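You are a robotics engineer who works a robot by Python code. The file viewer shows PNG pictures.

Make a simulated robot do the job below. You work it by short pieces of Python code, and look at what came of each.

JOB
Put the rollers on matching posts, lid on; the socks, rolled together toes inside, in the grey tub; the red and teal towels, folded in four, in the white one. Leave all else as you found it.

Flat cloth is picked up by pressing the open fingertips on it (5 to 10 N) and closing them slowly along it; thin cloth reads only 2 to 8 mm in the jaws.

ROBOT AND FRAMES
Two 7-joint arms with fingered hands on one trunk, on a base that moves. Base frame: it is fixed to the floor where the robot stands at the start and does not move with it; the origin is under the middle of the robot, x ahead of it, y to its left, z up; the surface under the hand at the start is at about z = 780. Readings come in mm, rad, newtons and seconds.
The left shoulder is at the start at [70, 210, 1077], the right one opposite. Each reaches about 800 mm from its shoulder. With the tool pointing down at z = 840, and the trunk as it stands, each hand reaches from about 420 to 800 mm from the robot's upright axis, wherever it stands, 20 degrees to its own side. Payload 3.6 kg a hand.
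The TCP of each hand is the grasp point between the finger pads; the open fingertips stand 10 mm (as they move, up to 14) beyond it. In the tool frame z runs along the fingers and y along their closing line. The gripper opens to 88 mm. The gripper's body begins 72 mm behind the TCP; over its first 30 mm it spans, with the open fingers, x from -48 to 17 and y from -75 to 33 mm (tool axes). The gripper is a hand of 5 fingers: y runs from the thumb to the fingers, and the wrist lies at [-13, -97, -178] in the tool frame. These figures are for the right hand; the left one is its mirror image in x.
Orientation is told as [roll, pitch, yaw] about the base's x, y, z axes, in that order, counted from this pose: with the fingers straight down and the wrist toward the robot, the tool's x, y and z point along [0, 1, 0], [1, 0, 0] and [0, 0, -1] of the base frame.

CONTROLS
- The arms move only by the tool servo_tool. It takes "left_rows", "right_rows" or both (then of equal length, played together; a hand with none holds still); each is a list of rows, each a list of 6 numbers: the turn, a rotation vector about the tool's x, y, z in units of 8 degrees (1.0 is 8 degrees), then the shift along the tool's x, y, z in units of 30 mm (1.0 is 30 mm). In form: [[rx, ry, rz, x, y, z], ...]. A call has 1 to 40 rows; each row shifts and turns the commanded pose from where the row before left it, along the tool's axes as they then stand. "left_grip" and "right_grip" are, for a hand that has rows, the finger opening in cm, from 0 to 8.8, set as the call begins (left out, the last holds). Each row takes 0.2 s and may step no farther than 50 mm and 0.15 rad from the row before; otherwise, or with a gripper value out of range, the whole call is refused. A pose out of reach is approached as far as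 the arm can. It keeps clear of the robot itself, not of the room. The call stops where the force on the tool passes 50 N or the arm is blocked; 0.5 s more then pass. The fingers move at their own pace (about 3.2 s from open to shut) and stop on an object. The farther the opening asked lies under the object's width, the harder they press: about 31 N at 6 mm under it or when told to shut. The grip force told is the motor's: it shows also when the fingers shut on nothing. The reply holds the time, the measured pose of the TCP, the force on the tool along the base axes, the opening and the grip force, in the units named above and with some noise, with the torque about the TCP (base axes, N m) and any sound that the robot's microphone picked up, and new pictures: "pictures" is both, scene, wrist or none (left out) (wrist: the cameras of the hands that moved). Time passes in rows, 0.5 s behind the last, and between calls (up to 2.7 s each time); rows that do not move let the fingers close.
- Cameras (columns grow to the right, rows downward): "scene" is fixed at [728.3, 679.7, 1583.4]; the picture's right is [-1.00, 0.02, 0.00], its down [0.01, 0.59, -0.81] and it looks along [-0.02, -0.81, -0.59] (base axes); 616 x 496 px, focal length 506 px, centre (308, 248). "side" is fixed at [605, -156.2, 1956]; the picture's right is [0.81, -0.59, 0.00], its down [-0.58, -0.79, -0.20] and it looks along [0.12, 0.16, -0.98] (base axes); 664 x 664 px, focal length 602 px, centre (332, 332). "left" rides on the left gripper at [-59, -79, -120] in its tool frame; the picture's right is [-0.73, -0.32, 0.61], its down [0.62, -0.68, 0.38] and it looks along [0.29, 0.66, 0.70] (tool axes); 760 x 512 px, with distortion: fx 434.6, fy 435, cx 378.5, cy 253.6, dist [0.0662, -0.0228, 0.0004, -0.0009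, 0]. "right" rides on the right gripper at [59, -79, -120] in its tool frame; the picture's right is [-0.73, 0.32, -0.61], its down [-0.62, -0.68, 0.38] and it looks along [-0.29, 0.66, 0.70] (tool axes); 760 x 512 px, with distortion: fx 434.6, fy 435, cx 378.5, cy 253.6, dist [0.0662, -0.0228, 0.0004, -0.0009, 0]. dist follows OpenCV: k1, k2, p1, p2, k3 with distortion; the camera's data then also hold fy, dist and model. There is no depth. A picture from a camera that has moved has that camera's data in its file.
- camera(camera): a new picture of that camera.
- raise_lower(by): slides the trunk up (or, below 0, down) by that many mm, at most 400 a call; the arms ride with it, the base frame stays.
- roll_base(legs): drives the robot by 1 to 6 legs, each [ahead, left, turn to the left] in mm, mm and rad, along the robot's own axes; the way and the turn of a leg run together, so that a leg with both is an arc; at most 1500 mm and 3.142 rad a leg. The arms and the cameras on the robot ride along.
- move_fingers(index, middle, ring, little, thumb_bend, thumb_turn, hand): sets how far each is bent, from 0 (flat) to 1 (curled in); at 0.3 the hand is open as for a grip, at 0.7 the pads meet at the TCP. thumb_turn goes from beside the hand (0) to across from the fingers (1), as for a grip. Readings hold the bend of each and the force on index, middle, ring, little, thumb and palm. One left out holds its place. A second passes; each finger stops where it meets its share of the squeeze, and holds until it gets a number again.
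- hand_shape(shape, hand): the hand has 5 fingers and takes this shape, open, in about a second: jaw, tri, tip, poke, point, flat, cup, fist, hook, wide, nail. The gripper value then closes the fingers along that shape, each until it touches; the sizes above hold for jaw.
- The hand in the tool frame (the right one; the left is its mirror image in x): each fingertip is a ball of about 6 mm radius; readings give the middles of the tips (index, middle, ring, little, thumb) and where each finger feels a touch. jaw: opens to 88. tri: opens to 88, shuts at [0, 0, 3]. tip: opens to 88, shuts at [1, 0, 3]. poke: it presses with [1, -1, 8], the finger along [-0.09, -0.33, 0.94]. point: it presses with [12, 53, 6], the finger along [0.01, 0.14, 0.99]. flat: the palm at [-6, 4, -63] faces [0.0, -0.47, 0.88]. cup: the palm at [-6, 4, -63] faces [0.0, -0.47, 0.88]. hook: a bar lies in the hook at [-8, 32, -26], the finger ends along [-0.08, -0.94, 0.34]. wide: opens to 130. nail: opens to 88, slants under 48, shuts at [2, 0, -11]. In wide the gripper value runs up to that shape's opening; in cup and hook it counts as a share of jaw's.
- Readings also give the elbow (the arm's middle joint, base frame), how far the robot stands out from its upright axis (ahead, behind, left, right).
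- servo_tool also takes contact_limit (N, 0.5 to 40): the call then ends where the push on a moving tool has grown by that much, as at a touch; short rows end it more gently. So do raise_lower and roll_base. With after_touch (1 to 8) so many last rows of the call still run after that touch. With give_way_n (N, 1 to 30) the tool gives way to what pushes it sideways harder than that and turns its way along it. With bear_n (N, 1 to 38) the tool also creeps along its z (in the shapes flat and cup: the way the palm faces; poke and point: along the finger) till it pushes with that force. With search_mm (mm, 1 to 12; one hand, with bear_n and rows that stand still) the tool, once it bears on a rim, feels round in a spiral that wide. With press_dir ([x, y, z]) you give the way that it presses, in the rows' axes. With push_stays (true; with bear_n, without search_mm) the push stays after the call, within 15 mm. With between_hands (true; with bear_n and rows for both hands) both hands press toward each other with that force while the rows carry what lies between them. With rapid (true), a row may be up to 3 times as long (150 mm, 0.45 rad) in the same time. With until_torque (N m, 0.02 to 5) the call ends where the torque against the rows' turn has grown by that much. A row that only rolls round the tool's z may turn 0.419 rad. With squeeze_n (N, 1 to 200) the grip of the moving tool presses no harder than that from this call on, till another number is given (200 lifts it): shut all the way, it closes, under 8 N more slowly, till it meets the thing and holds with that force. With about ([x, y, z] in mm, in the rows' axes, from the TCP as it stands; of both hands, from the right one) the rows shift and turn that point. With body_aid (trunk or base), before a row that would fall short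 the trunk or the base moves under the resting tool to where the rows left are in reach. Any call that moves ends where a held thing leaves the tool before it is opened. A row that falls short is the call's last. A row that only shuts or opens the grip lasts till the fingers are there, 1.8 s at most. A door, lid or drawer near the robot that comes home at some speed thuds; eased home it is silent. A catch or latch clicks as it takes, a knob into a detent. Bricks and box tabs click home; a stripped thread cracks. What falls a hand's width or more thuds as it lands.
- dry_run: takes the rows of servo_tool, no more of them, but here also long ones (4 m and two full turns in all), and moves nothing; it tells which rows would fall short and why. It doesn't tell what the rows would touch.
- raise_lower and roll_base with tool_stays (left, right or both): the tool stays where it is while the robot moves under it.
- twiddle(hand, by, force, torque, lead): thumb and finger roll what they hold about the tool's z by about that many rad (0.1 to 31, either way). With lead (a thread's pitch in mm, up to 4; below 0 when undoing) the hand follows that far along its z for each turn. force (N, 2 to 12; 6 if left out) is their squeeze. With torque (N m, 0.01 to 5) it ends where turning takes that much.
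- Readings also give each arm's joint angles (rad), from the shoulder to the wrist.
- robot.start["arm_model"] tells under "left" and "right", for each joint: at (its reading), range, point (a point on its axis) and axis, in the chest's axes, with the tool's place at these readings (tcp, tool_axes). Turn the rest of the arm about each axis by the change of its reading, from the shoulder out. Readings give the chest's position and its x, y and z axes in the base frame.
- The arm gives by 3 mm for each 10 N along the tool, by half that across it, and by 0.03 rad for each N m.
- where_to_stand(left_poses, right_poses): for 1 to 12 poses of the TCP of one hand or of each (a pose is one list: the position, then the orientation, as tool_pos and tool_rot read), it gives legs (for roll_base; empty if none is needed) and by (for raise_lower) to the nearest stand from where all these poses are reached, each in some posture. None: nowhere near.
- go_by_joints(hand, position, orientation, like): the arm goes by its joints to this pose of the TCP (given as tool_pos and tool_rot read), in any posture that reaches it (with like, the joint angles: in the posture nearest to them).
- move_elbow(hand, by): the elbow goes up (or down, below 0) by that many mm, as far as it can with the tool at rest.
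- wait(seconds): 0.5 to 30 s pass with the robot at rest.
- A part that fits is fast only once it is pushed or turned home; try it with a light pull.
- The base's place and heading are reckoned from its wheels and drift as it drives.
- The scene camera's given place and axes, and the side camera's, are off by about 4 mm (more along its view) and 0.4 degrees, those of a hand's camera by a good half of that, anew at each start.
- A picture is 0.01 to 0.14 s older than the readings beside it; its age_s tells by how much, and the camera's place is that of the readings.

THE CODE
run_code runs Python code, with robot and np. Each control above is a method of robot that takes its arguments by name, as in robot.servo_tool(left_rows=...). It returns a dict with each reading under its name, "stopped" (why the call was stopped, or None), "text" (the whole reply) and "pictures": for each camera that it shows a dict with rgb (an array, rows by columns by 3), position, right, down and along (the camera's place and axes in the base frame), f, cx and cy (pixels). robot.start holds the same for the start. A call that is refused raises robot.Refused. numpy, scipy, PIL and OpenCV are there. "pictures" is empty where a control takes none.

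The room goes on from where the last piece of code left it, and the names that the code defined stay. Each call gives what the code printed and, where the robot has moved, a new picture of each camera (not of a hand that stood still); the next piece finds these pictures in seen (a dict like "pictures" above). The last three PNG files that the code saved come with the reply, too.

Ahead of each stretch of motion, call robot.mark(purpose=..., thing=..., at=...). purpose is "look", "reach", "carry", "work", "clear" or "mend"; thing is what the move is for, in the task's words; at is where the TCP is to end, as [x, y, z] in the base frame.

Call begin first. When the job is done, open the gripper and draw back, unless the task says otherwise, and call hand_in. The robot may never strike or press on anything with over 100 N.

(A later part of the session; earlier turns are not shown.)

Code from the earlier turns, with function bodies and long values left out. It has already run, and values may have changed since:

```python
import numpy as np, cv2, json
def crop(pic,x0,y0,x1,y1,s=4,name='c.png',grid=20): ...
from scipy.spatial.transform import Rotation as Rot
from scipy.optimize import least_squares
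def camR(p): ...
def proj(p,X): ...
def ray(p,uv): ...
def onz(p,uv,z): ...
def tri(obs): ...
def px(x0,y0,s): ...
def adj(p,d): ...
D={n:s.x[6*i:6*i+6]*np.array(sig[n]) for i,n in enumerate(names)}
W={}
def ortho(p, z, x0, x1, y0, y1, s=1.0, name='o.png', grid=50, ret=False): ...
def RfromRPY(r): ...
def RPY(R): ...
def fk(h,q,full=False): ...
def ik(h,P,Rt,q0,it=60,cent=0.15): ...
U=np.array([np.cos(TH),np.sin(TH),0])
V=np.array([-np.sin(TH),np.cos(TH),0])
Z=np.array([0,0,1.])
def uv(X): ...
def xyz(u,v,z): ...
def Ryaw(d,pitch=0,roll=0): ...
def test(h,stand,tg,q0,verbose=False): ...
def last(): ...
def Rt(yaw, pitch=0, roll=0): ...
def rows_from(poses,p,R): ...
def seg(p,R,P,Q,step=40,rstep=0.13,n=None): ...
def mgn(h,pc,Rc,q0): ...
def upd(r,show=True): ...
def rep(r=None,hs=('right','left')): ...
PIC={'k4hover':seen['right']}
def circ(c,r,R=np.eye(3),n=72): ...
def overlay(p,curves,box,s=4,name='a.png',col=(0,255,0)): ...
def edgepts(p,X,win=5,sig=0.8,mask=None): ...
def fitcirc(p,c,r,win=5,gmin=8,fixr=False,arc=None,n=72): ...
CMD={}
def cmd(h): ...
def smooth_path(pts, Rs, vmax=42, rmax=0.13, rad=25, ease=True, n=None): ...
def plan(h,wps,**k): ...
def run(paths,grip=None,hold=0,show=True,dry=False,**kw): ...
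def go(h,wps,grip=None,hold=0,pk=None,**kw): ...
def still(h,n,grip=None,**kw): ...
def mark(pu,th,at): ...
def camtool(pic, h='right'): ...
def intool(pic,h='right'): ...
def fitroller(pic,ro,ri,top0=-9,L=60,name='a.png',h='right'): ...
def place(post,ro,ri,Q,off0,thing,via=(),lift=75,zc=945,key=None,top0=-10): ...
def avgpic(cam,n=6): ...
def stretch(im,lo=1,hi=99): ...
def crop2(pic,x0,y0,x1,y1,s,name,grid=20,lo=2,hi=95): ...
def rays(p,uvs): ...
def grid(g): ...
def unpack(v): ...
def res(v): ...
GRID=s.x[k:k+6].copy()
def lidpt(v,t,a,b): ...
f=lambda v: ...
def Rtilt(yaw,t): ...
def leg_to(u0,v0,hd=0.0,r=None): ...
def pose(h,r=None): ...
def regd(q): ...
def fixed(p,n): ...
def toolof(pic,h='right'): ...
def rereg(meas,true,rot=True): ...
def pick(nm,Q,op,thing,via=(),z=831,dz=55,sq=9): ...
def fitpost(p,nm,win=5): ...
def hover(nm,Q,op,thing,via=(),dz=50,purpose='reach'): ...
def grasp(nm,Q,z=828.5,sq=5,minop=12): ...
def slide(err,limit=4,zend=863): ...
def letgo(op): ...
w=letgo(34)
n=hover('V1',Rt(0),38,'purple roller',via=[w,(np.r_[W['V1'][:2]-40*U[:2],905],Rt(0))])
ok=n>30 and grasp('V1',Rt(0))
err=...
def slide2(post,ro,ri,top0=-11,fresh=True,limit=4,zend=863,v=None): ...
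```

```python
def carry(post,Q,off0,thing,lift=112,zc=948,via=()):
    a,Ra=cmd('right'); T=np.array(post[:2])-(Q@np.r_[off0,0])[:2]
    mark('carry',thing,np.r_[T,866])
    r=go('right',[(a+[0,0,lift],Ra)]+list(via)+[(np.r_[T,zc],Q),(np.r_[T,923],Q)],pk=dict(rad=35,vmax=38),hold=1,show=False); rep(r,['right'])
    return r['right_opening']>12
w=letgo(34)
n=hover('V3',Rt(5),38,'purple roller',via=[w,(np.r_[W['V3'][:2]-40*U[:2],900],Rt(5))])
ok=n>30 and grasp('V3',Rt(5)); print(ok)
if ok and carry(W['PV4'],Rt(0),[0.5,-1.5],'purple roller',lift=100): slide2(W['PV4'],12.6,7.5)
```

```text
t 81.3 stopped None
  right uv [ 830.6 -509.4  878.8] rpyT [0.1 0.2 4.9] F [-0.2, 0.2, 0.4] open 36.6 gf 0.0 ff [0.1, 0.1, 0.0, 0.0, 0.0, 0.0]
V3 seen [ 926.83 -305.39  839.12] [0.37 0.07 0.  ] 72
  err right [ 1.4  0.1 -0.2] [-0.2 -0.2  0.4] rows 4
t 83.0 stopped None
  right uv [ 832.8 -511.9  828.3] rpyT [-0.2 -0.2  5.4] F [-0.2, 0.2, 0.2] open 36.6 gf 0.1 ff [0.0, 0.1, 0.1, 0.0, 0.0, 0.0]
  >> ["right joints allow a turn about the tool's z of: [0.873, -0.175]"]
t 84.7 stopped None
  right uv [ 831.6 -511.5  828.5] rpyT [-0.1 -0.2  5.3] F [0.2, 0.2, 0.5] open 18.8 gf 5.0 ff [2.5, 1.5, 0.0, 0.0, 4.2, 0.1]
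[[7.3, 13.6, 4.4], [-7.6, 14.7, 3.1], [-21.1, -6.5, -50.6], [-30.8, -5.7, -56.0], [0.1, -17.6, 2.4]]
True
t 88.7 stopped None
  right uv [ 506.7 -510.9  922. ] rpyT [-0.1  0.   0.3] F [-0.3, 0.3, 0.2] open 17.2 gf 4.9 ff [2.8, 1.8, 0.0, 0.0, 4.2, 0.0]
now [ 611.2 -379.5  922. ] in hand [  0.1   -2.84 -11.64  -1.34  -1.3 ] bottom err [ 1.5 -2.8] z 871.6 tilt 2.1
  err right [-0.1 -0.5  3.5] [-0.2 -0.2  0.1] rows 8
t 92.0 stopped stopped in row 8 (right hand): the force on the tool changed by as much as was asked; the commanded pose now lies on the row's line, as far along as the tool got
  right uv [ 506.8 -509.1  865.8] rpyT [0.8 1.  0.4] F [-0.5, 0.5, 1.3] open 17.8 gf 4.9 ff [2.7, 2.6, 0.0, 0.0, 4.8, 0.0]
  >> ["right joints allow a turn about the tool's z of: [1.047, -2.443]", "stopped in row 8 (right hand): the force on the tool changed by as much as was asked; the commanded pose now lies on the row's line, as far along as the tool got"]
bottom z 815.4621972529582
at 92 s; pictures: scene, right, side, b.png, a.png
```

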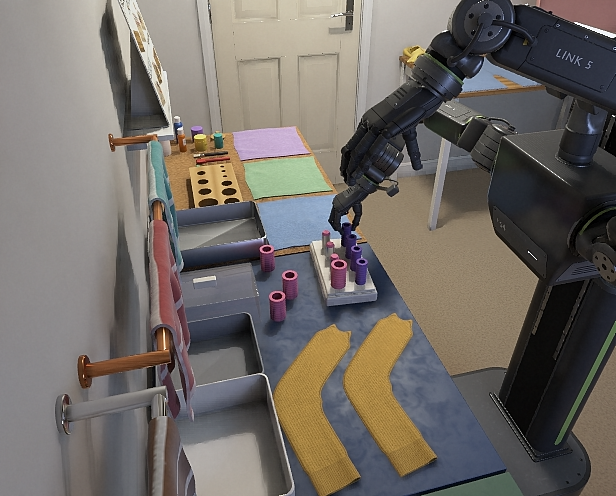

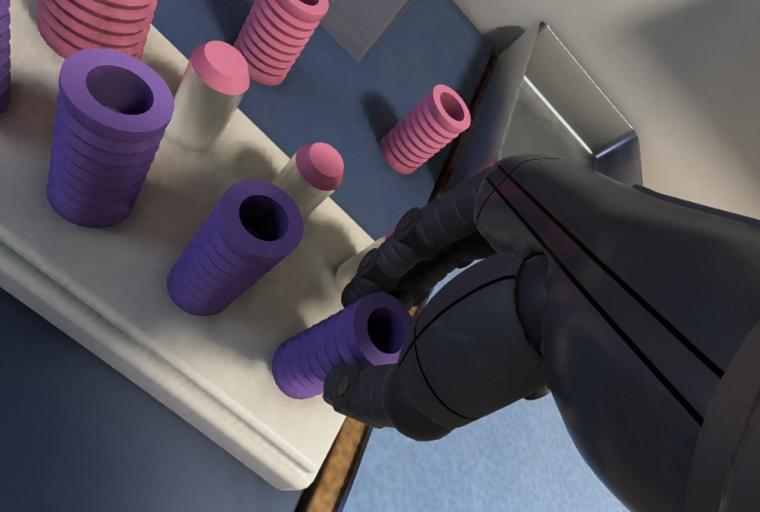

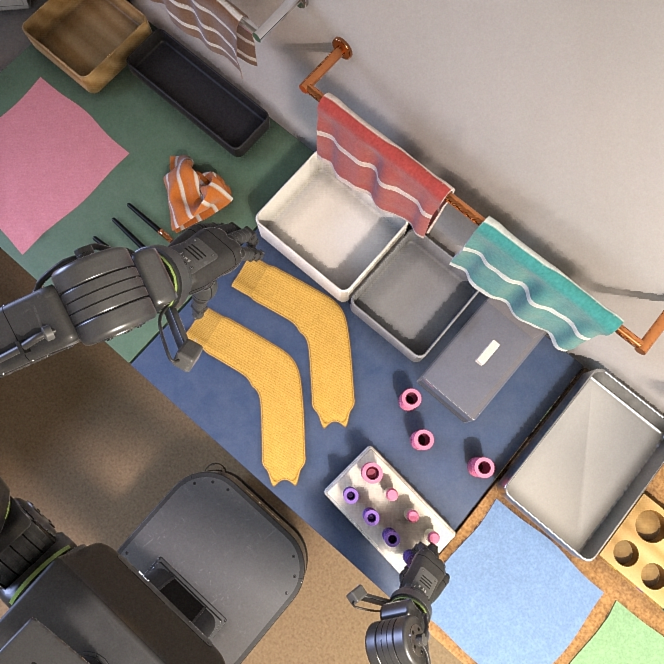

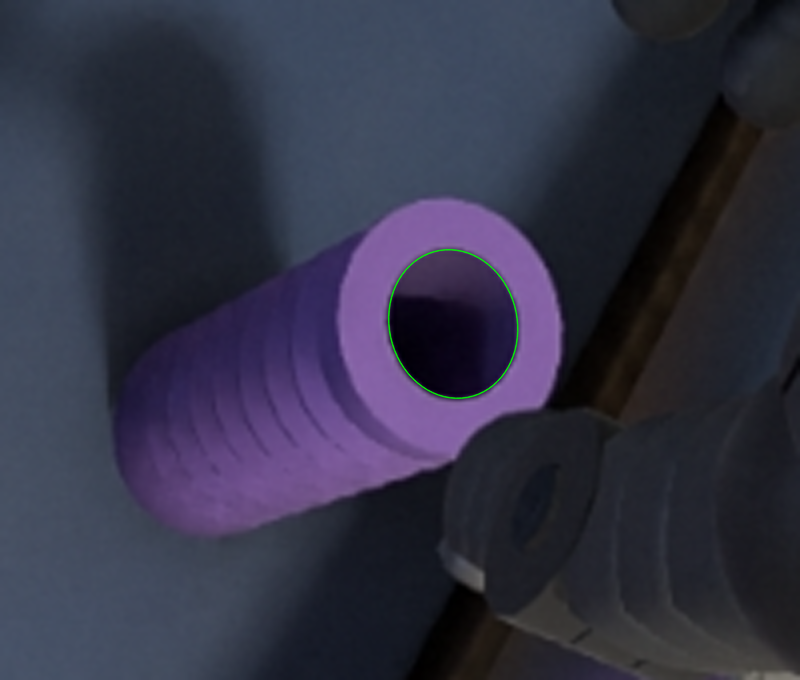

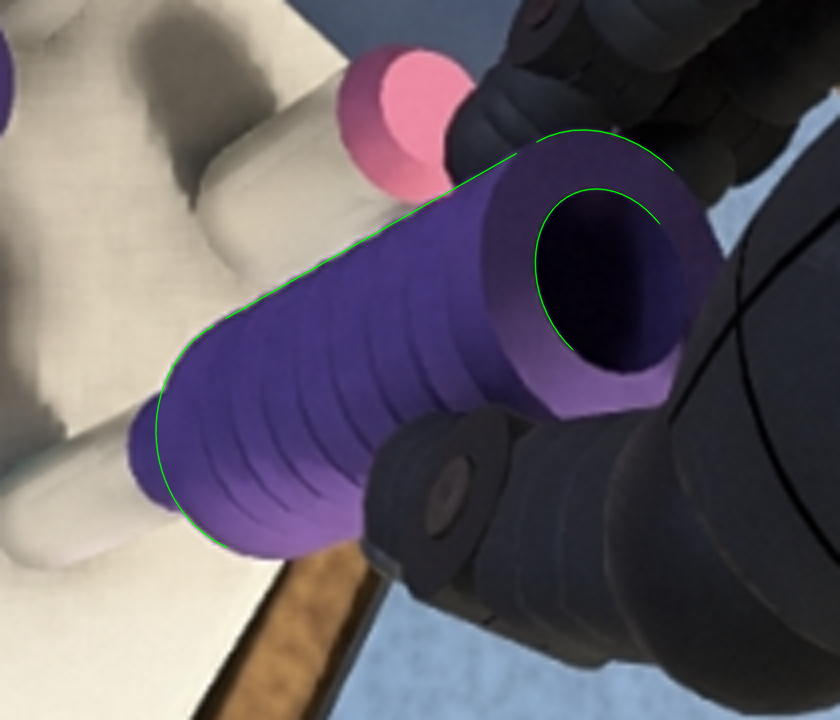

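```python
w=letgo(34)
n=hover('K2',Rt(12),48,'pink roller',via=[w,(np.r_[W['K2'][:2]-35*U[:2]-25*V[:2],905],Rt(10))])
ok=n>30 and grasp('K2',Rt(12),z=829.5,sq=6,minop=22); print(ok)
if ok and carry(W['PK2'],Rt(28),[0,-1.5],'pink roller',lift=118): slide2(W['PK2'],18.0,11.5,top0=-10)
```

```text
t 96.1 stopped None
  right uv [ 680.4 -396.6  879. ] rpyT [ 0.4  0.2 11.9] F [-0.8, -0.2, 0.2] open 47.2 gf 0.0 ff [0.0, 0.0, 0.0, 0.0, 0.1, 0.1]
K2 seen [ 753.07 -228.81  839.12] [-0.13  0.1   0.  ] 72
  err right [-0.1 -0.2  0.1] [-0.3 -0.1 -0.1] rows 4
t 97.3 stopped None
  right uv [ 680.  -397.   829.6] rpyT [-0.3  0.  11.9] F [-0.2, -0.2, 0.2] open 47.2 gf 0.0 ff [0.1, 0.1, 0.0, 0.0, 0.0, 0.1]
  >> ["right joints allow a turn about the tool's z of: [1.745, -0.349]"]
t 99.0 stopped None
  right uv [ 679.9 -397.1  829.4] rpyT [-0.3  0.  11.9] F [-0.2, -0.2, 0.2] open 27.1 gf 5.7 ff [3.4, 3.0, 0.1, 0.1, 6.0, 0.0]
[[7.2, 19.7, 3.6], [-7.6, 20.5, 3.1], [-20.0, -6.7, -51.4], [-30.5, -6.0, -56.5], [0.7, -21.7, 3.3]]
True
t 101.4 stopped None
  right uv [ 566.8 -411.7  923. ] rpyT [-0.  -0.1 27.9] F [0.2, 0.0, -0.4] open 27.1 gf 5.9 ff [3.5, 2.9, 0.1, 0.0, 5.9, 0.0]
now [ 646.5 -269.   922.9] in hand [-1.12  0.4  -9.08 -1.    0.4 ] bottom err [1.1 0.8] z 870.0 tilt 0.2
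  err right [ 1.3 -0.3  2.3] [ 0.  -0.1 -0. ] rows 8
t 104.8 stopped stopped in row 8 (right hand): the force on the tool changed by as much as was asked; the commanded pose now lies on the row's line, as far along as the tool got
  right uv [ 566.7 -412.4  867.2] rpyT [-0.1 -0.1 27.9] F [-0.4, 0.0, 0.8] open 27.1 gf 5.8 ff [3.5, 3.1, 0.1, 0.0, 6.0, 0.0]
  >> ["right joints allow a turn about the tool's z of: [2.269, -2.094]", "stopped in row 8 (right hand): the force on the tool changed by as much as was asked; the commanded pose now lies on the row's line, as far along as the tool got"]
bottom z 814.2809738900363
at 105 s; pictures: scene, right, side, b.png, a.png
```

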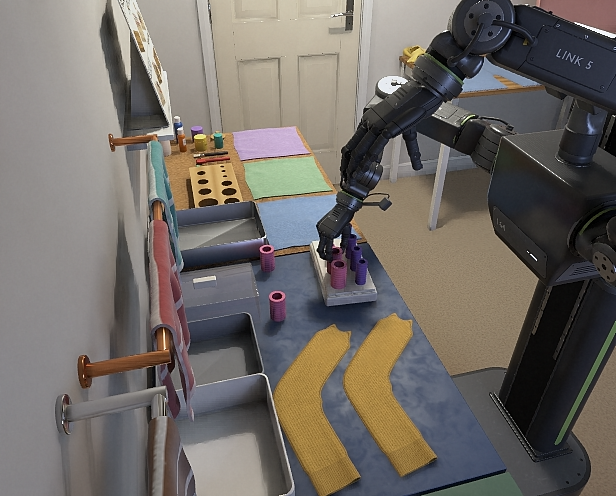

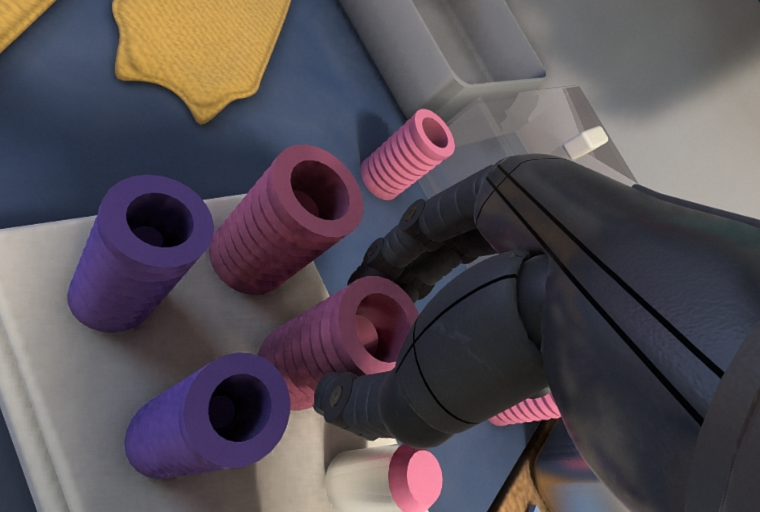

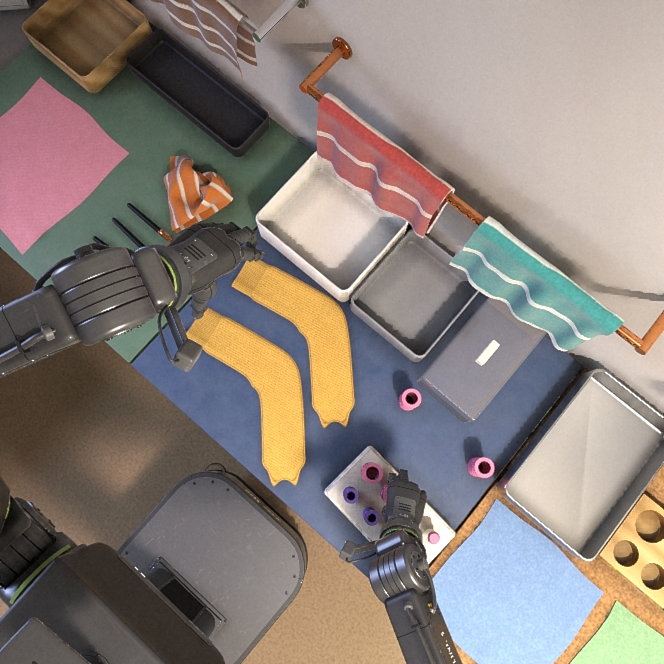

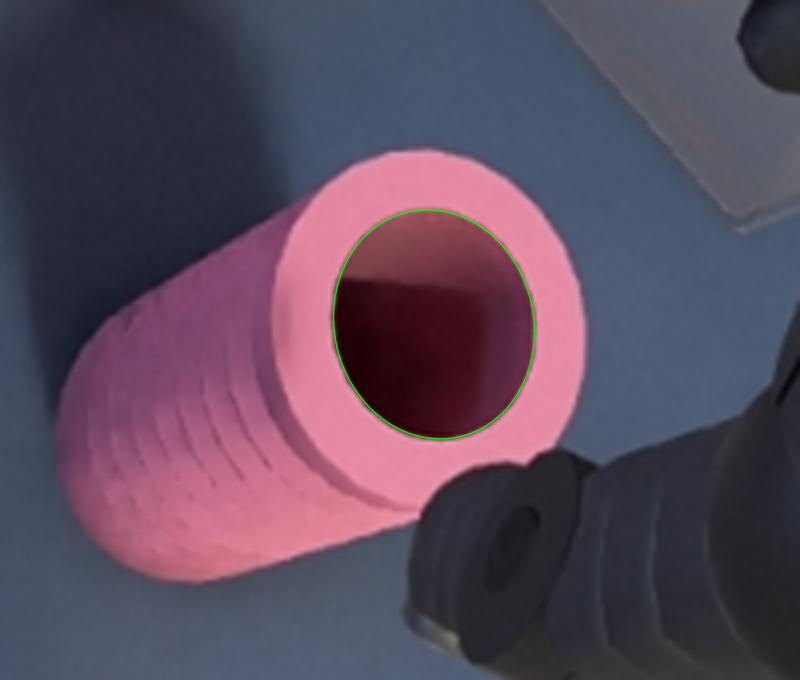

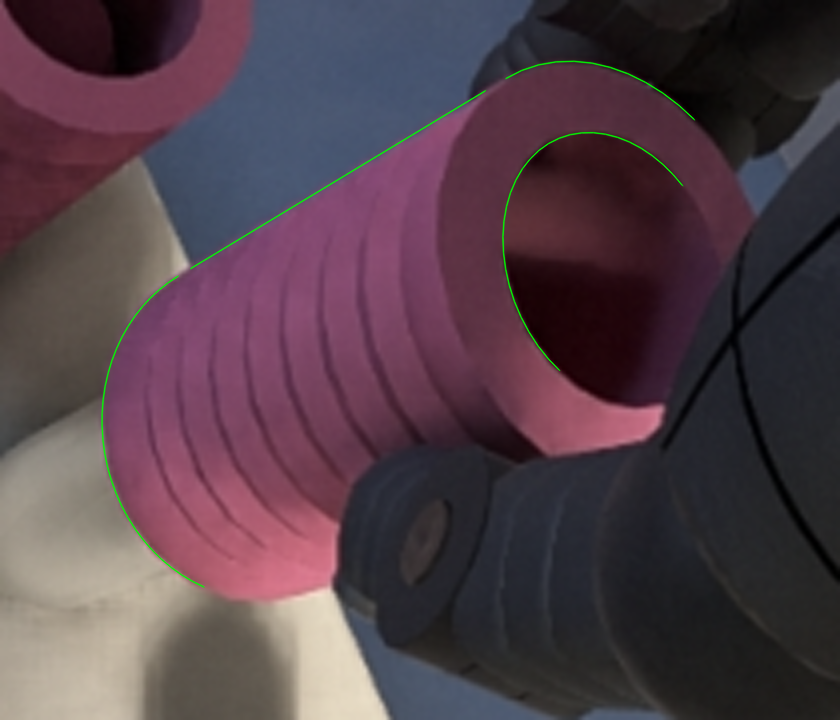

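```python
import inspect
def fitroller(pic,ro,ri,top0=-9,L=62,name='a.png',h='right',ax0=(0,0,1)):
    q=intool(pic,h); ax0=np.array(ax0,float); a0_=ax0*top0+[0,-1,0]; v=np.r_[a0_,(a0_+ax0*L)[:2]]
    def curves(v):
        a=v[:3]; d=v[3:5]-v[:2]; ax=np.r_[d,np.sqrt(L*L-d@d)]/L; b=a+ax*L
        e1=np.cross([0,1,0],ax); e1/=np.linalg.norm(e1); R=np.c_[e1,np.cross(ax,e1),ax]
        cam=q['position']; w=(cam-b); w-=ax*(w@ax); a0=np.arctan2(w@R[:,1],w@R[:,0])
        def arc(c,r,a1,a2,n): t=np.radians(np.linspace(a1,a2,n))+a0; return c+r*(np.outer(np.cos(t),R[:,0])+np.outer(np.sin(t),R[:,1]))
        hh=np.degrees(np.arccos(ro/np.linalg.norm(w)))
        side=np.array([arc(a+ax*s,ro,hh,hh,1)[0] for s in np.linspace(3,L-3,20)])
        return [arc(a,ri,-30,160,30),arc(b,ro,-45,hh,30),side,arc(a,ro,hh,150,12)]
    for it in range(4):
        cs=curves(v); E=[edgepts(q,X,[9,5,3,2][it]) for X in cs]
        def f(v):
            out=[]
            for X,(e,g) in zip(curves(v),E):
                qq=proj(q,X); t=np.gradient(qq,axis=0); t/=np.linalg.norm(t,axis=1)[:,None]
                out+=list((((e-qq)*np.c_[t[:,1],-t[:,0]]).sum(1))[g>4])
            return np.r_[out,(v[2]-a0_[2])/3]
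        s=least_squares(f,v,loss='cauchy',f_scale=[3,1.5,.8,.6][it]); v=s.x
    if name: overlay(q,curves(v),(220,260,440,440),4,name)
    return v,round(float(np.median(np.abs(s.fun))),2),len(s.fun)
def slide2(post,ro,ri,top0=-11,limit=4,zend=812,ax0=(0,0,1)):
    pic=robot.camera(camera='right')['pictures']['right']
    v,m,n=fitroller(pic,ro,ri,top0=top0,L=62,name='a.png',ax0=ax0)
    t,R=toolof(pic); d=v[3:5]-v[:2]; b=np.r_[v[3:5],v[2]+np.sqrt(62*62-d@d)]; ax=R@(b-v[:3]); ax/=np.linalg.norm(ax)
    w=np.cross(ax,-Z)*0.8; Q=Rot.from_rotvec(w).as_matrix()@R; bw=t+R@b
    print('now',t.round(1),'in hand',v,m,'bottom err',(bw[:2]-post[:2]).round(1),'z',bw[2].round(1),'tilt',np.degrees(np.linalg.norm(w)/0.8).round(1))
    if np.linalg.norm(bw[:2]-post[:2])>6 or np.degrees(np.linalg.norm(w))>5 or m>0.4: print('too far off'); return None
    CMD['right']=(t,R); o=Q@b
    zs=[min(bw[2]-1,868),862,855,845,835,825,818,zend]
    r=run({'right':[(np.r_[post[:2],z]-o,Q) for z in zs]},contact_limit=limit)
    zb=(pose('right')[0]+o)[2]; print('bottom z',zb); return zb
def Ty(t): return Rot.from_euler('y',t,degrees=True).as_matrix()
w=letgo(41)
Qk=Rt(75)@Ty(-12)
n=hover('K1',Qk,48,'pink roller',via=[w,(np.r_[W['K1'][:2]-35*U[:2]-15*V[:2],905],Qk)])
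```

```text
t 109.2 stopped None
  right uv [ 723.  -332.   878.3] rpyT [-11.8   0.2  75. ] F [-0.8, -0.5, 0.6] open 47.5 gf 0.0 ff [0.1, 0.0, 0.1, 0.1, 0.1, 0.0]
K1 seen [ 781.03 -155.84  839.12] [0.48 0.09 0.  ] 72
at 109 s; pictures: scene, right, side, b.png
```

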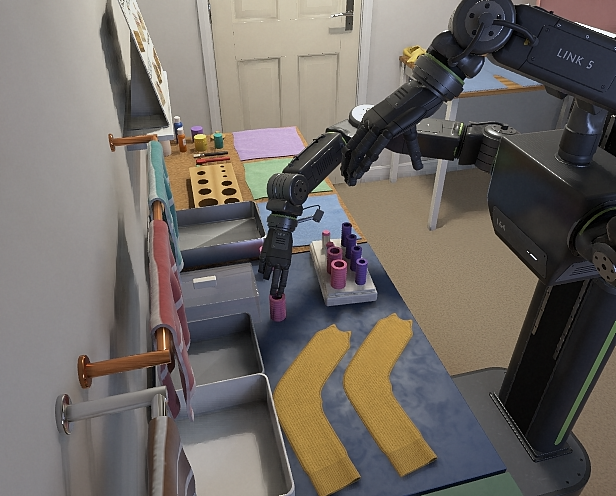

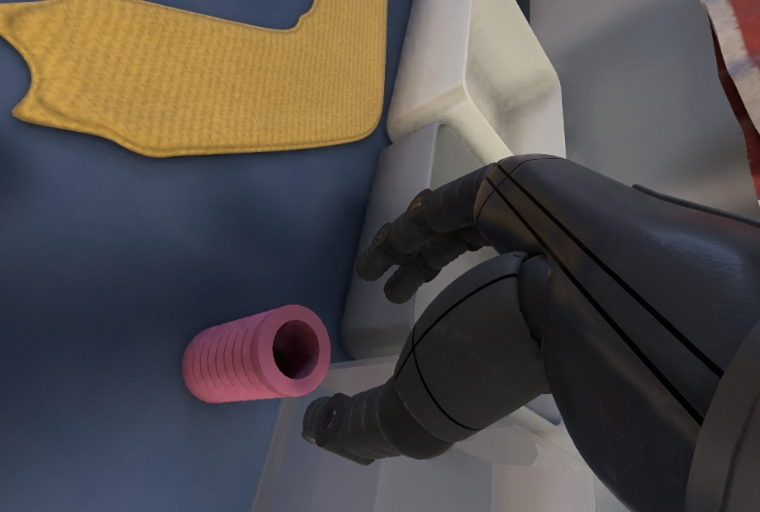

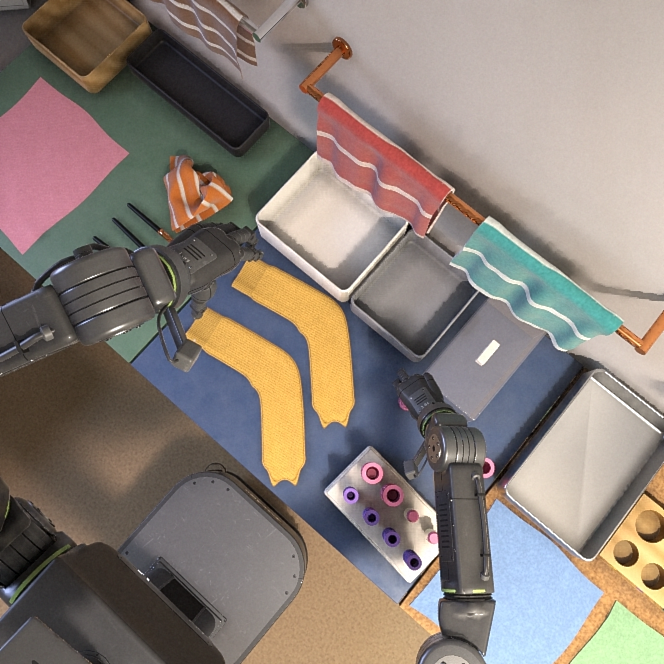

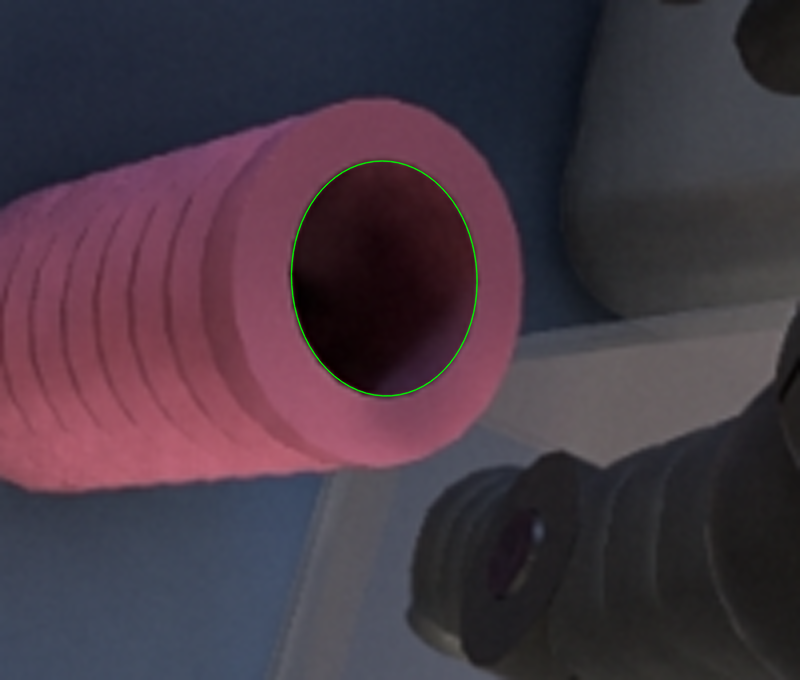

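```python
def grasp(nm,Q,z=828.5,sq=5,minop=12):
    CMD['right']=None
    G=np.r_[W[nm][:2],z]-np.r_[(Q@np.array([0,-0.5,3]))[:2],0]
    go('right',[(G,Q)],pk=dict(vmax=22))
    r=still('right',1,grip=0,squeeze_n=sq,show=False); rep(r,['right']); print(r['right_fingertips'])
    return r['right_opening']>minop
ok=grasp('K1',Qk,z=829.5,sq=6,minop=22); print(ok)
Qp=Rt(28)@Ty(-12); ax0=Qk.T@(-Z); print(ax0)
if ok and carry(W['PK3'],Qp,[-0.6,-0.5],'pink roller',lift=118): slide2(W['PK3'],18.0,11.5,top0=-10,ax0=ax0)
```

```text
err right [-0.4  0.  -0.1] [-0.2  0.2 -0. ] rows 4
t 110.5 stopped None
  right uv [ 722.9 -331.7  829.4] rpyT [-11.8   0.2  75. ] F [-0.4, -0.2, 0.3] open 47.5 gf 0.1 ff [0.1, 0.0, 0.0, 0.1, 0.0, 0.1]
  >> ["right joints allow a turn about the tool's z of: [0.175, -0.873]"]
t 112.2 stopped None
  right uv [ 722.9 -331.8  829.1] rpyT [-11.8   0.2  75. ] F [-0.6, -0.2, 0.1] open 27.1 gf 6.5 ff [3.7, 2.6, 0.1, 0.1, 6.3, 0.0]
[[7.8, 17.6, 4.0], [-7.7, 18.7, 3.3], [-20.7, -6.8, -50.8], [-30.1, -7.1, -56.3], [0.7, -22.6, 2.6]]
True
[0.21 0.   0.98]
t 115.2 stopped None
  right uv [ 561.9 -463.2  922.6] rpyT [-12.2  -0.2  28.2] F [-0.9, -0.1, 0.2] open 26.7 gf 6.5 ff [3.4, 2.8, 0.0, 0.1, 6.1, 0.0]
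now [ 653.5 -320.3  922.6] in hand [-4.93 -1.53 -8.28 10.17 -0.22] 0.37 bottom err [ 0.3 -0.7] z 869.8 tilt 2.3
  err right [0.8 0.3 1.3] [0.3 0.2 0. ] rows 8
t 118.2 stopped None
  right uv [ 562.5 -460.4  866.1] rpyT [-13.4   0.9  28.2] F [-0.1, -0.1, 3.9] open 25.7 gf 6.3 ff [3.6, 3.2, 0.0, 0.2, 6.1, 0.0]
  >> ["right joints allow a turn about the tool's z of: [1.396, -2.269]"]
bottom z 813.3392664994559
at 118 s; pictures: scene, right, side, a.png
```

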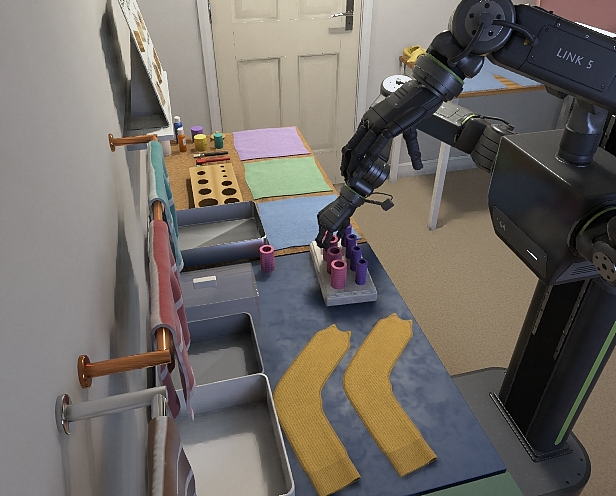

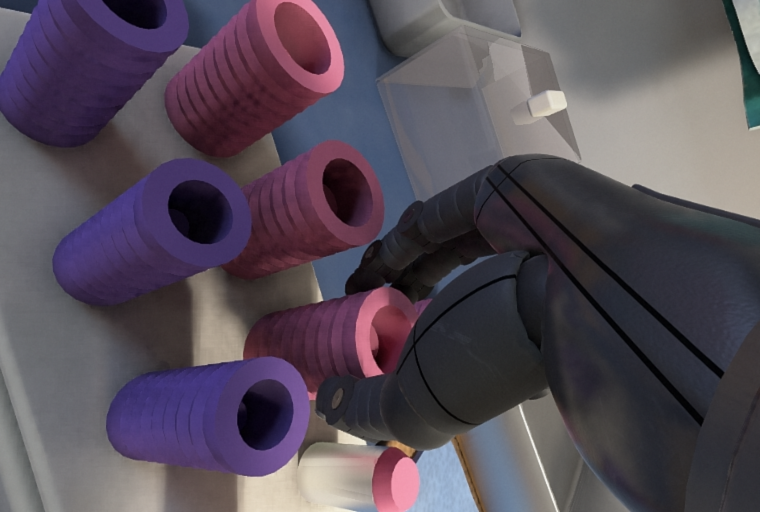

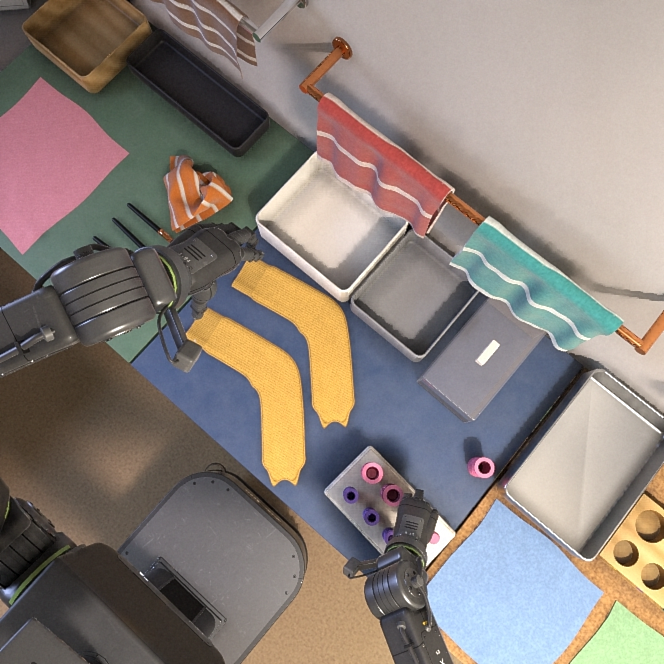

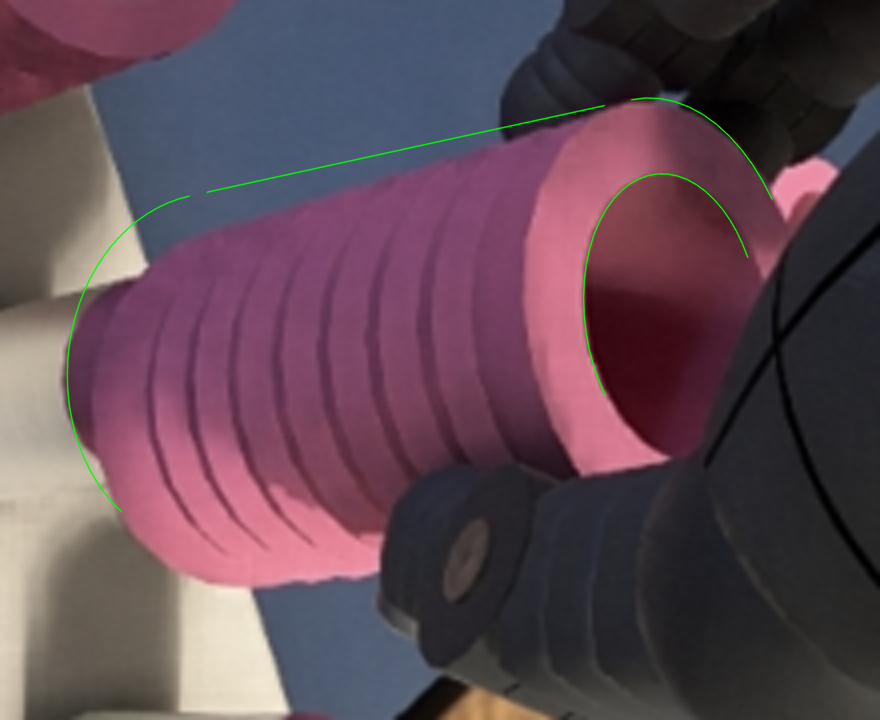

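```python
w=letgo(41)
n=hover('K3',Rt(20),48,'pink roller',via=[w,(np.r_[W['K3'][:2]-35*U[:2],905],Rt(20))])
ok=n>30 and grasp('K3',Rt(20),z=829.5,sq=6,minop=22); print(ok)
if ok and carry(W['PK4'],Rt(28),[-0.8,-0.5],'pink roller',lift=112,zc=942): slide2(W['PK4'],18.0,11.5,top0=-10)
```

```text
t 121.9 stopped None
  right uv [ 712.4 -511.1  878.4] rpyT [ 0.2 -0.1 20.1] F [-0.6, -0.2, 0.6] open 47.5 gf 0.1 ff [0.0, 0.0, 0.0, 0.0, 0.1, 0.0]
K3 seen [ 811.37 -332.4   839.12] [ 0.   -0.04  0.  ] 72
  err right [ 0.3 -0.6 -0.2] [-0.3  0.1 -0. ] rows 4
t 123.3 stopped None
  right uv [ 713.  -511.7  829.3] rpyT [-0.2  0.2 20. ] F [-0.2, -0.1, 0.1] open 47.5 gf 0.1 ff [0.0, 0.1, 0.0, 0.1, 0.0, 0.0]
  >> ["right joints allow a turn about the tool's z of: [1.92, -1.222]"]
t 125.2 stopped None
  right uv [ 713.2 -511.9  829.3] rpyT [-0.2  0.2 20. ] F [-0.3, 0.1, 0.4] open 26.1 gf 5.8 ff [3.2, 2.4, 0.0, 0.0, 5.5, 0.0]
[[7.8, 19.0, 3.9], [-7.5, 19.6, 2.7], [-21.0, -6.0, -52.6], [-31.1, -6.4, -55.9], [0.3, -21.8, 3.0]]
True
t 127.8 stopped None
  right uv [ 557.1 -513.4  923.2] rpyT [ 0.   0.2 28.1] F [-0.2, 0.1, -0.3] open 28.1 gf 5.6 ff [3.6, 2.4, 0.1, 0.0, 6.0, 0.0]
now [ 660.5 -370.1  923.1] in hand [-0.75 -1.24 -9.51  0.44 -0.47] 0.16 bottom err [-1.4  0.6] z 870.7 tilt 1.2
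  err right [1.4 0.6 1.8] [-0.   0.   0.1] rows 8
t 130.7 stopped None
  right uv [ 559.5 -512.7  866.3] rpyT [-0.9  0.6 28.1] F [-0.3, -0.4, 2.9] open 28.7 gf 5.6 ff [3.4, 3.2, 0.0, 0.1, 6.6, 0.1]
  >> ["right joints allow a turn about the tool's z of: [1.745, -1.92]"]
bottom z 813.8343926709313
at 131 s; pictures: scene, right, side, b.png, a.png
```

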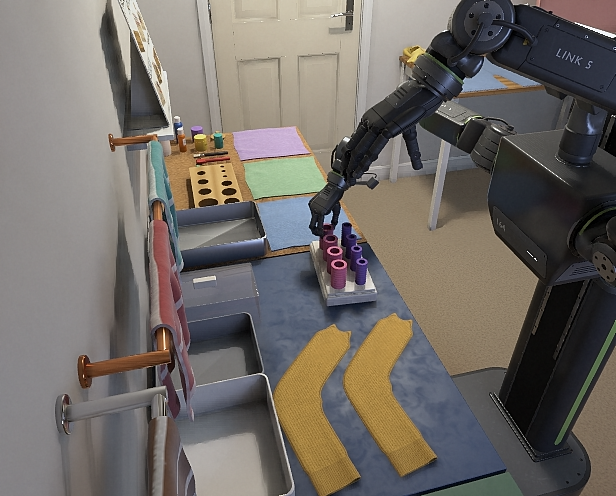

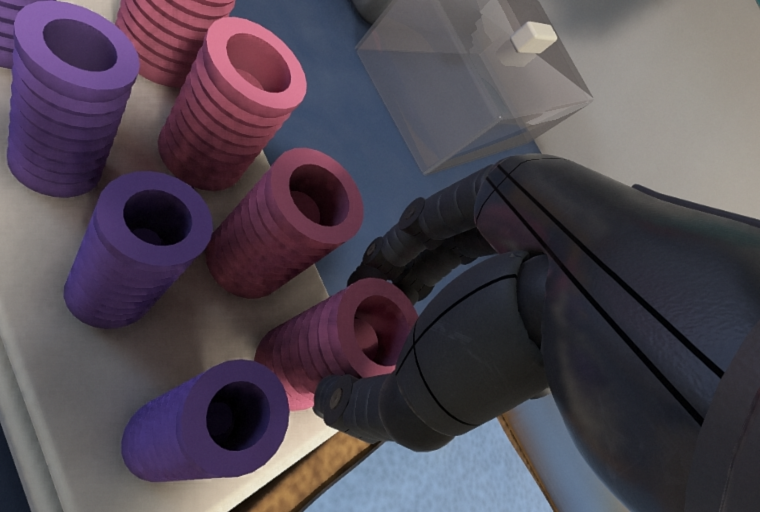

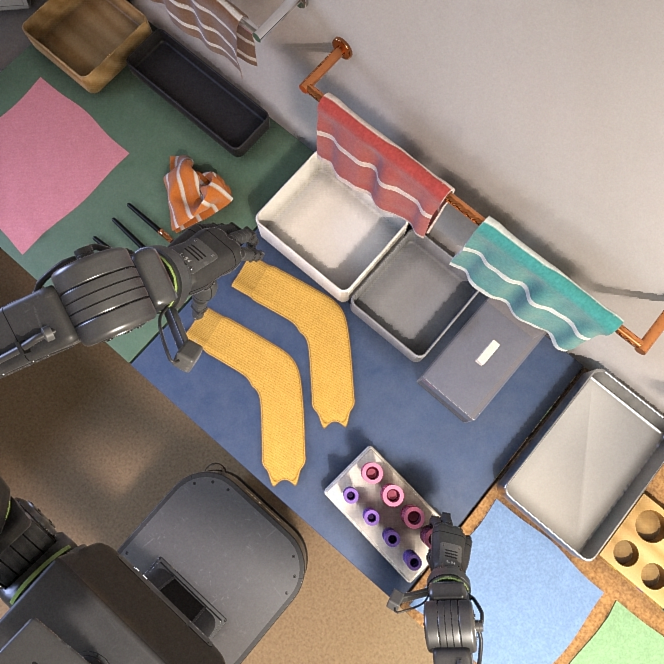

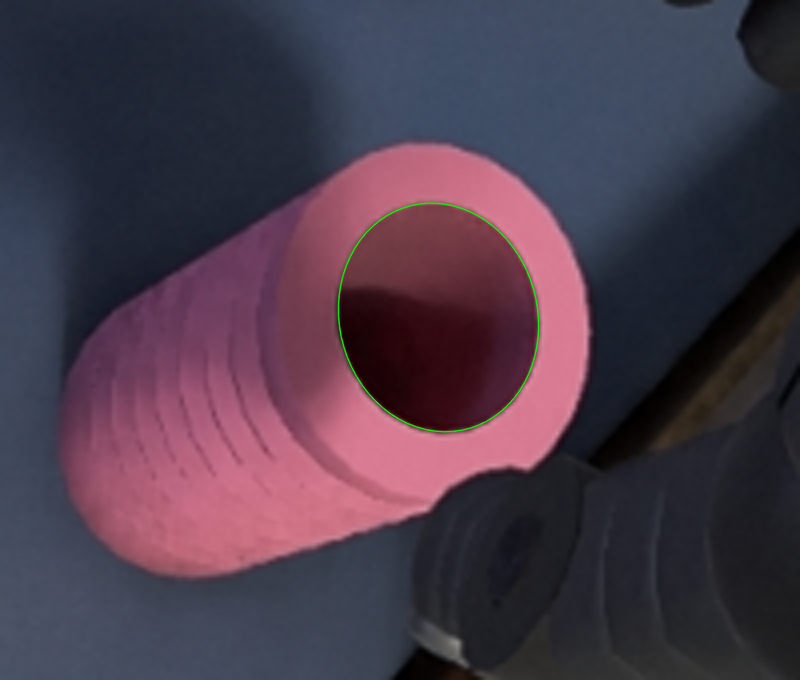

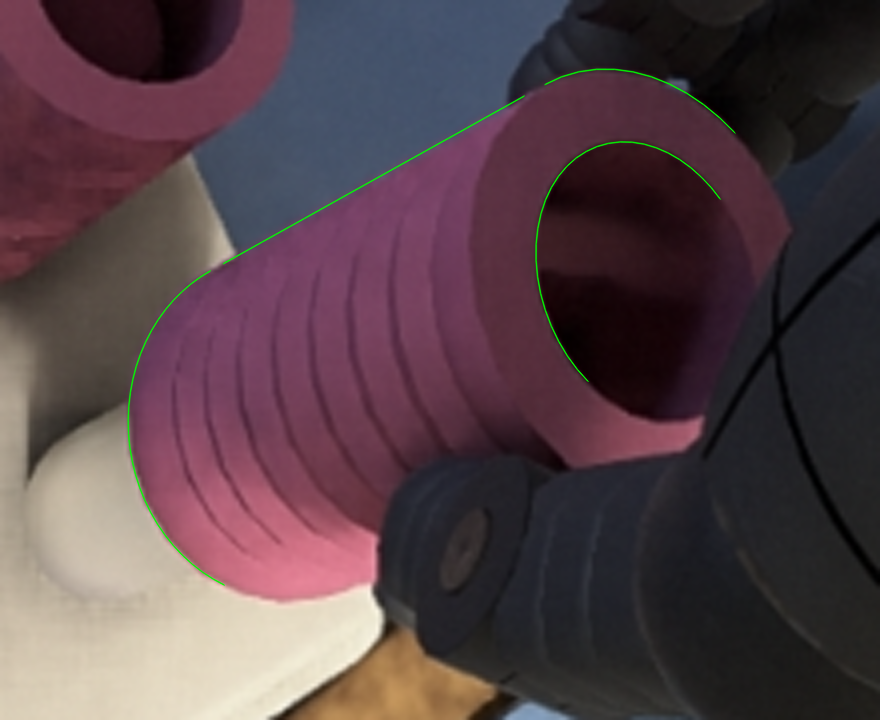

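```python
def rect(c,yaw,a,b,z,n=25,cut=6):
    e1=np.array([np.cos(yaw),np.sin(yaw),0]); e2=np.array([-e1[1],e1[0],0]); c=np.r_[c[:2],z]; out=[]
    for s_ in (1,-1):
        out.append(np.array([c+s_*a/2*e1+t*e2 for t in np.linspace(-b/2+cut,b/2-cut,n)]))
        out.append(np.array([c+s_*b/2*e2+t*e1 for t in np.linspace(-a/2+cut,a/2-cut,n)]))
    return out
BC=np.mean([W[k] for k in W if k[:2] in('PK','PV')],0); BY=GRID[2]; print(BC,np.degrees(BY),uv(BC))
p=fixed(PIC['v2low'],'right')
overlay(p,rect(BC,BY,112,212,814,cut=0)+rect(BC,BY,122,222,807,cut=0),(0,170,260,512),3,'a.png')
crop(p,10,280,130,420,8,'b.png',10)
p2=adj(PIC['v4seat'],D['right'])
overlay(p2,rect(BC,BY,112,212,814,cut=0)+rect(BC,BY,122,222,807,cut=0),(130,200,380,512),3,'c.png');
```

```text
[ 624.01 -299.15  857.38] 8.285728414575791 [ 537.79 -435.5   857.38]
at 131 s; pictures: a.png, b.png, c.png
```

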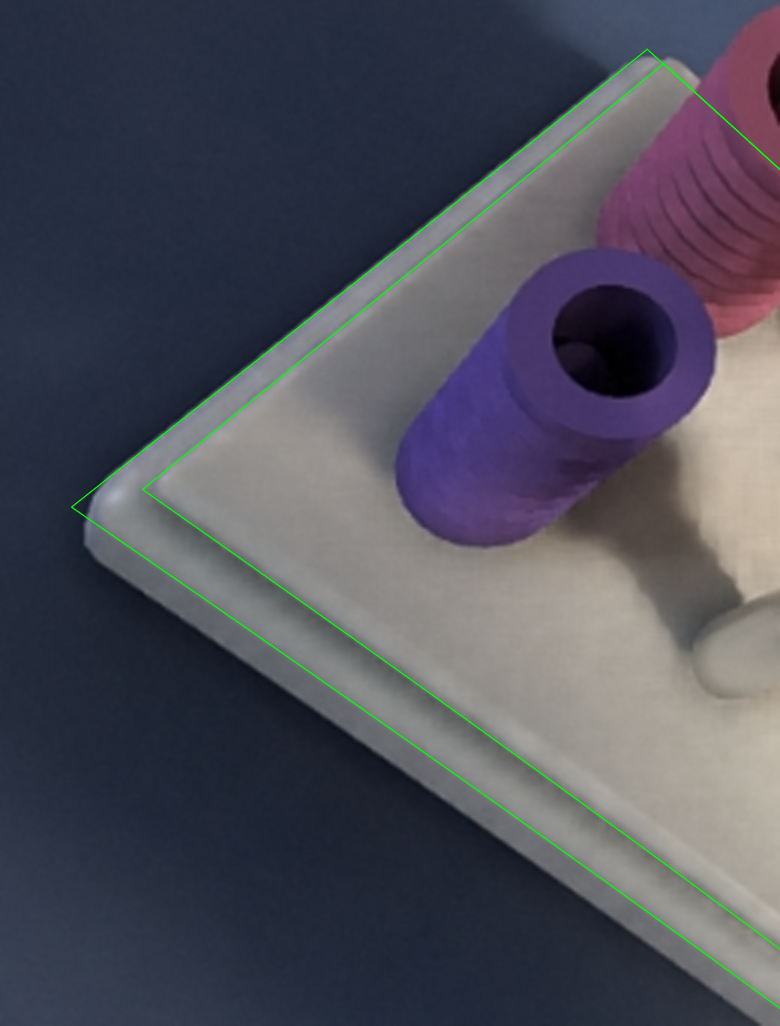

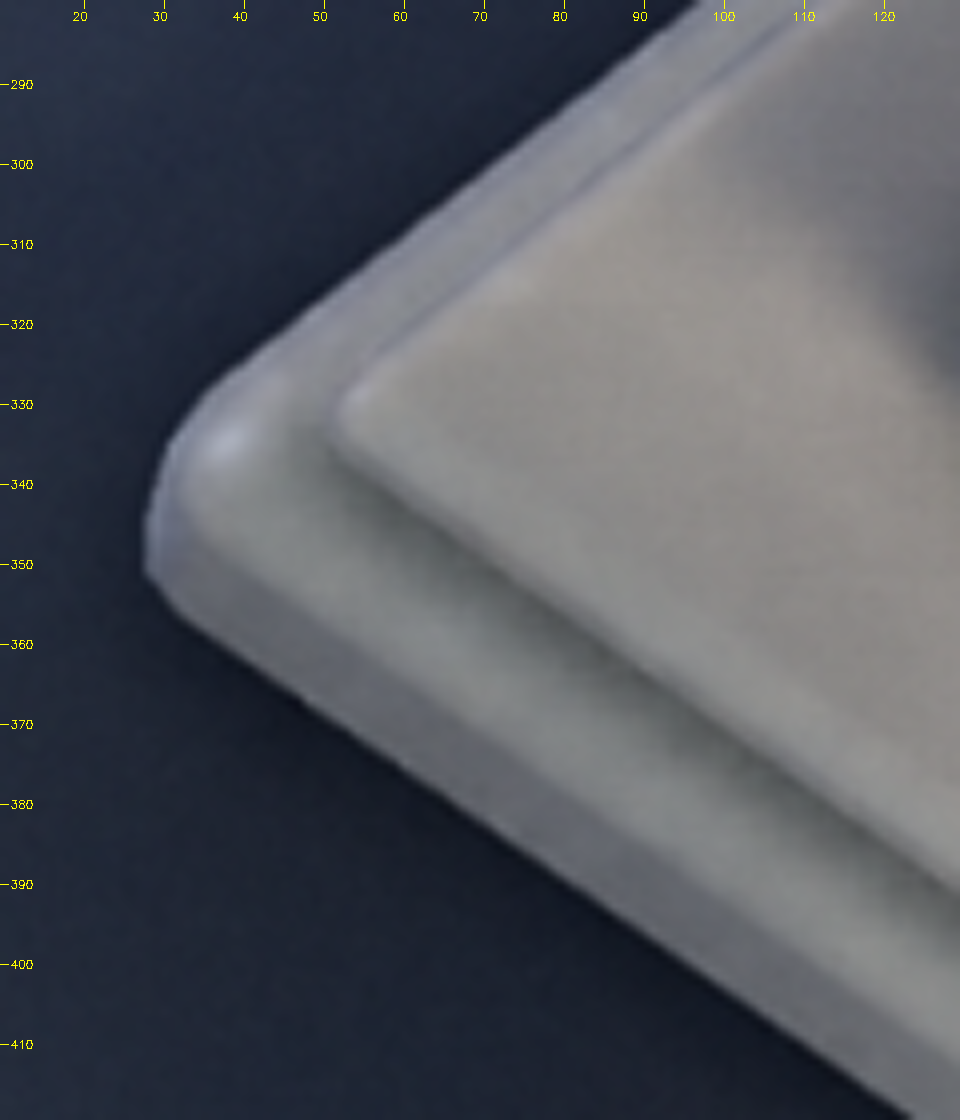

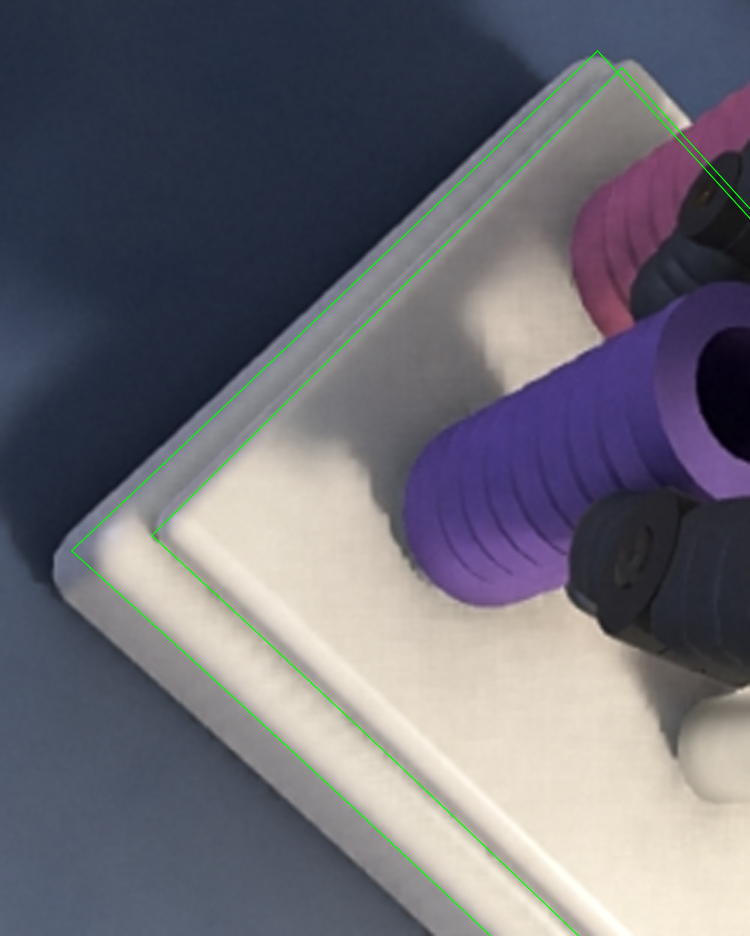

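```python
KN=xyz(873.4,-384.0,878.5); Ql=Rt(89.5)@Ty(-18)
w=letgo(41); mark('reach','lid',KN+[0,0,-6])
ps=plan('right',[w,(xyz(640,-470,925),Rt(50)@Ty(-6)),(xyz(773,-384,918),Ql)],rad=30,vmax=38)
print(run({'right':list(ps)},dry=True))
r=run({'right':ps},grip=41)
r=upd(robot.roll_base(legs=[[100,0,0]])); CMD.clear()
```

```text
every row is in reach
right fingertips at the last pose, as now bent (base frame): [[832.0, -174.0, 913.0], [846.0, -171.0, 918.0], [851.0, -204.0, 971.0], [858.0, -203.0, 978.0], [852.0, -225.0, 916.0]]
  err right [1.1 0.2 0.1] [-0.1  0.3  0.1] rows 11
t 135.2 stopped None
  right uv [ 774.2 -384.1  918.1] rpyT [-17.7   0.   89.6] F [-1.2, -0.6, -0.1] open 40.6 gf 0.1 ff [0.0, 0.1, 0.0, 0.0, 0.0, 0.0]
  >> ["right joints allow a turn about the tool's z of: [0.698, -0.349]"]
t 137.2 stopped None
  right uv [ 876.1 -384.1  919. ] rpyT [-17.8   0.   89.5] F [-0.9, -0.3, 0.2] open 40.6 gf 0.1 ff [0.1, 0.1, 0.0, 0.0, 0.0, 0.1]
  left uv [ 721.4  -63.1 1275.3] rpyT [ 0.1  0.1 -0.1] F [-0.3, 0.0, -0.3] open 87.8 gf 0.1 ff [0.0, 0.0, 0.0, 0.1, 0.0, 0.1]
at 137 s; pictures: scene, right, left, side
```

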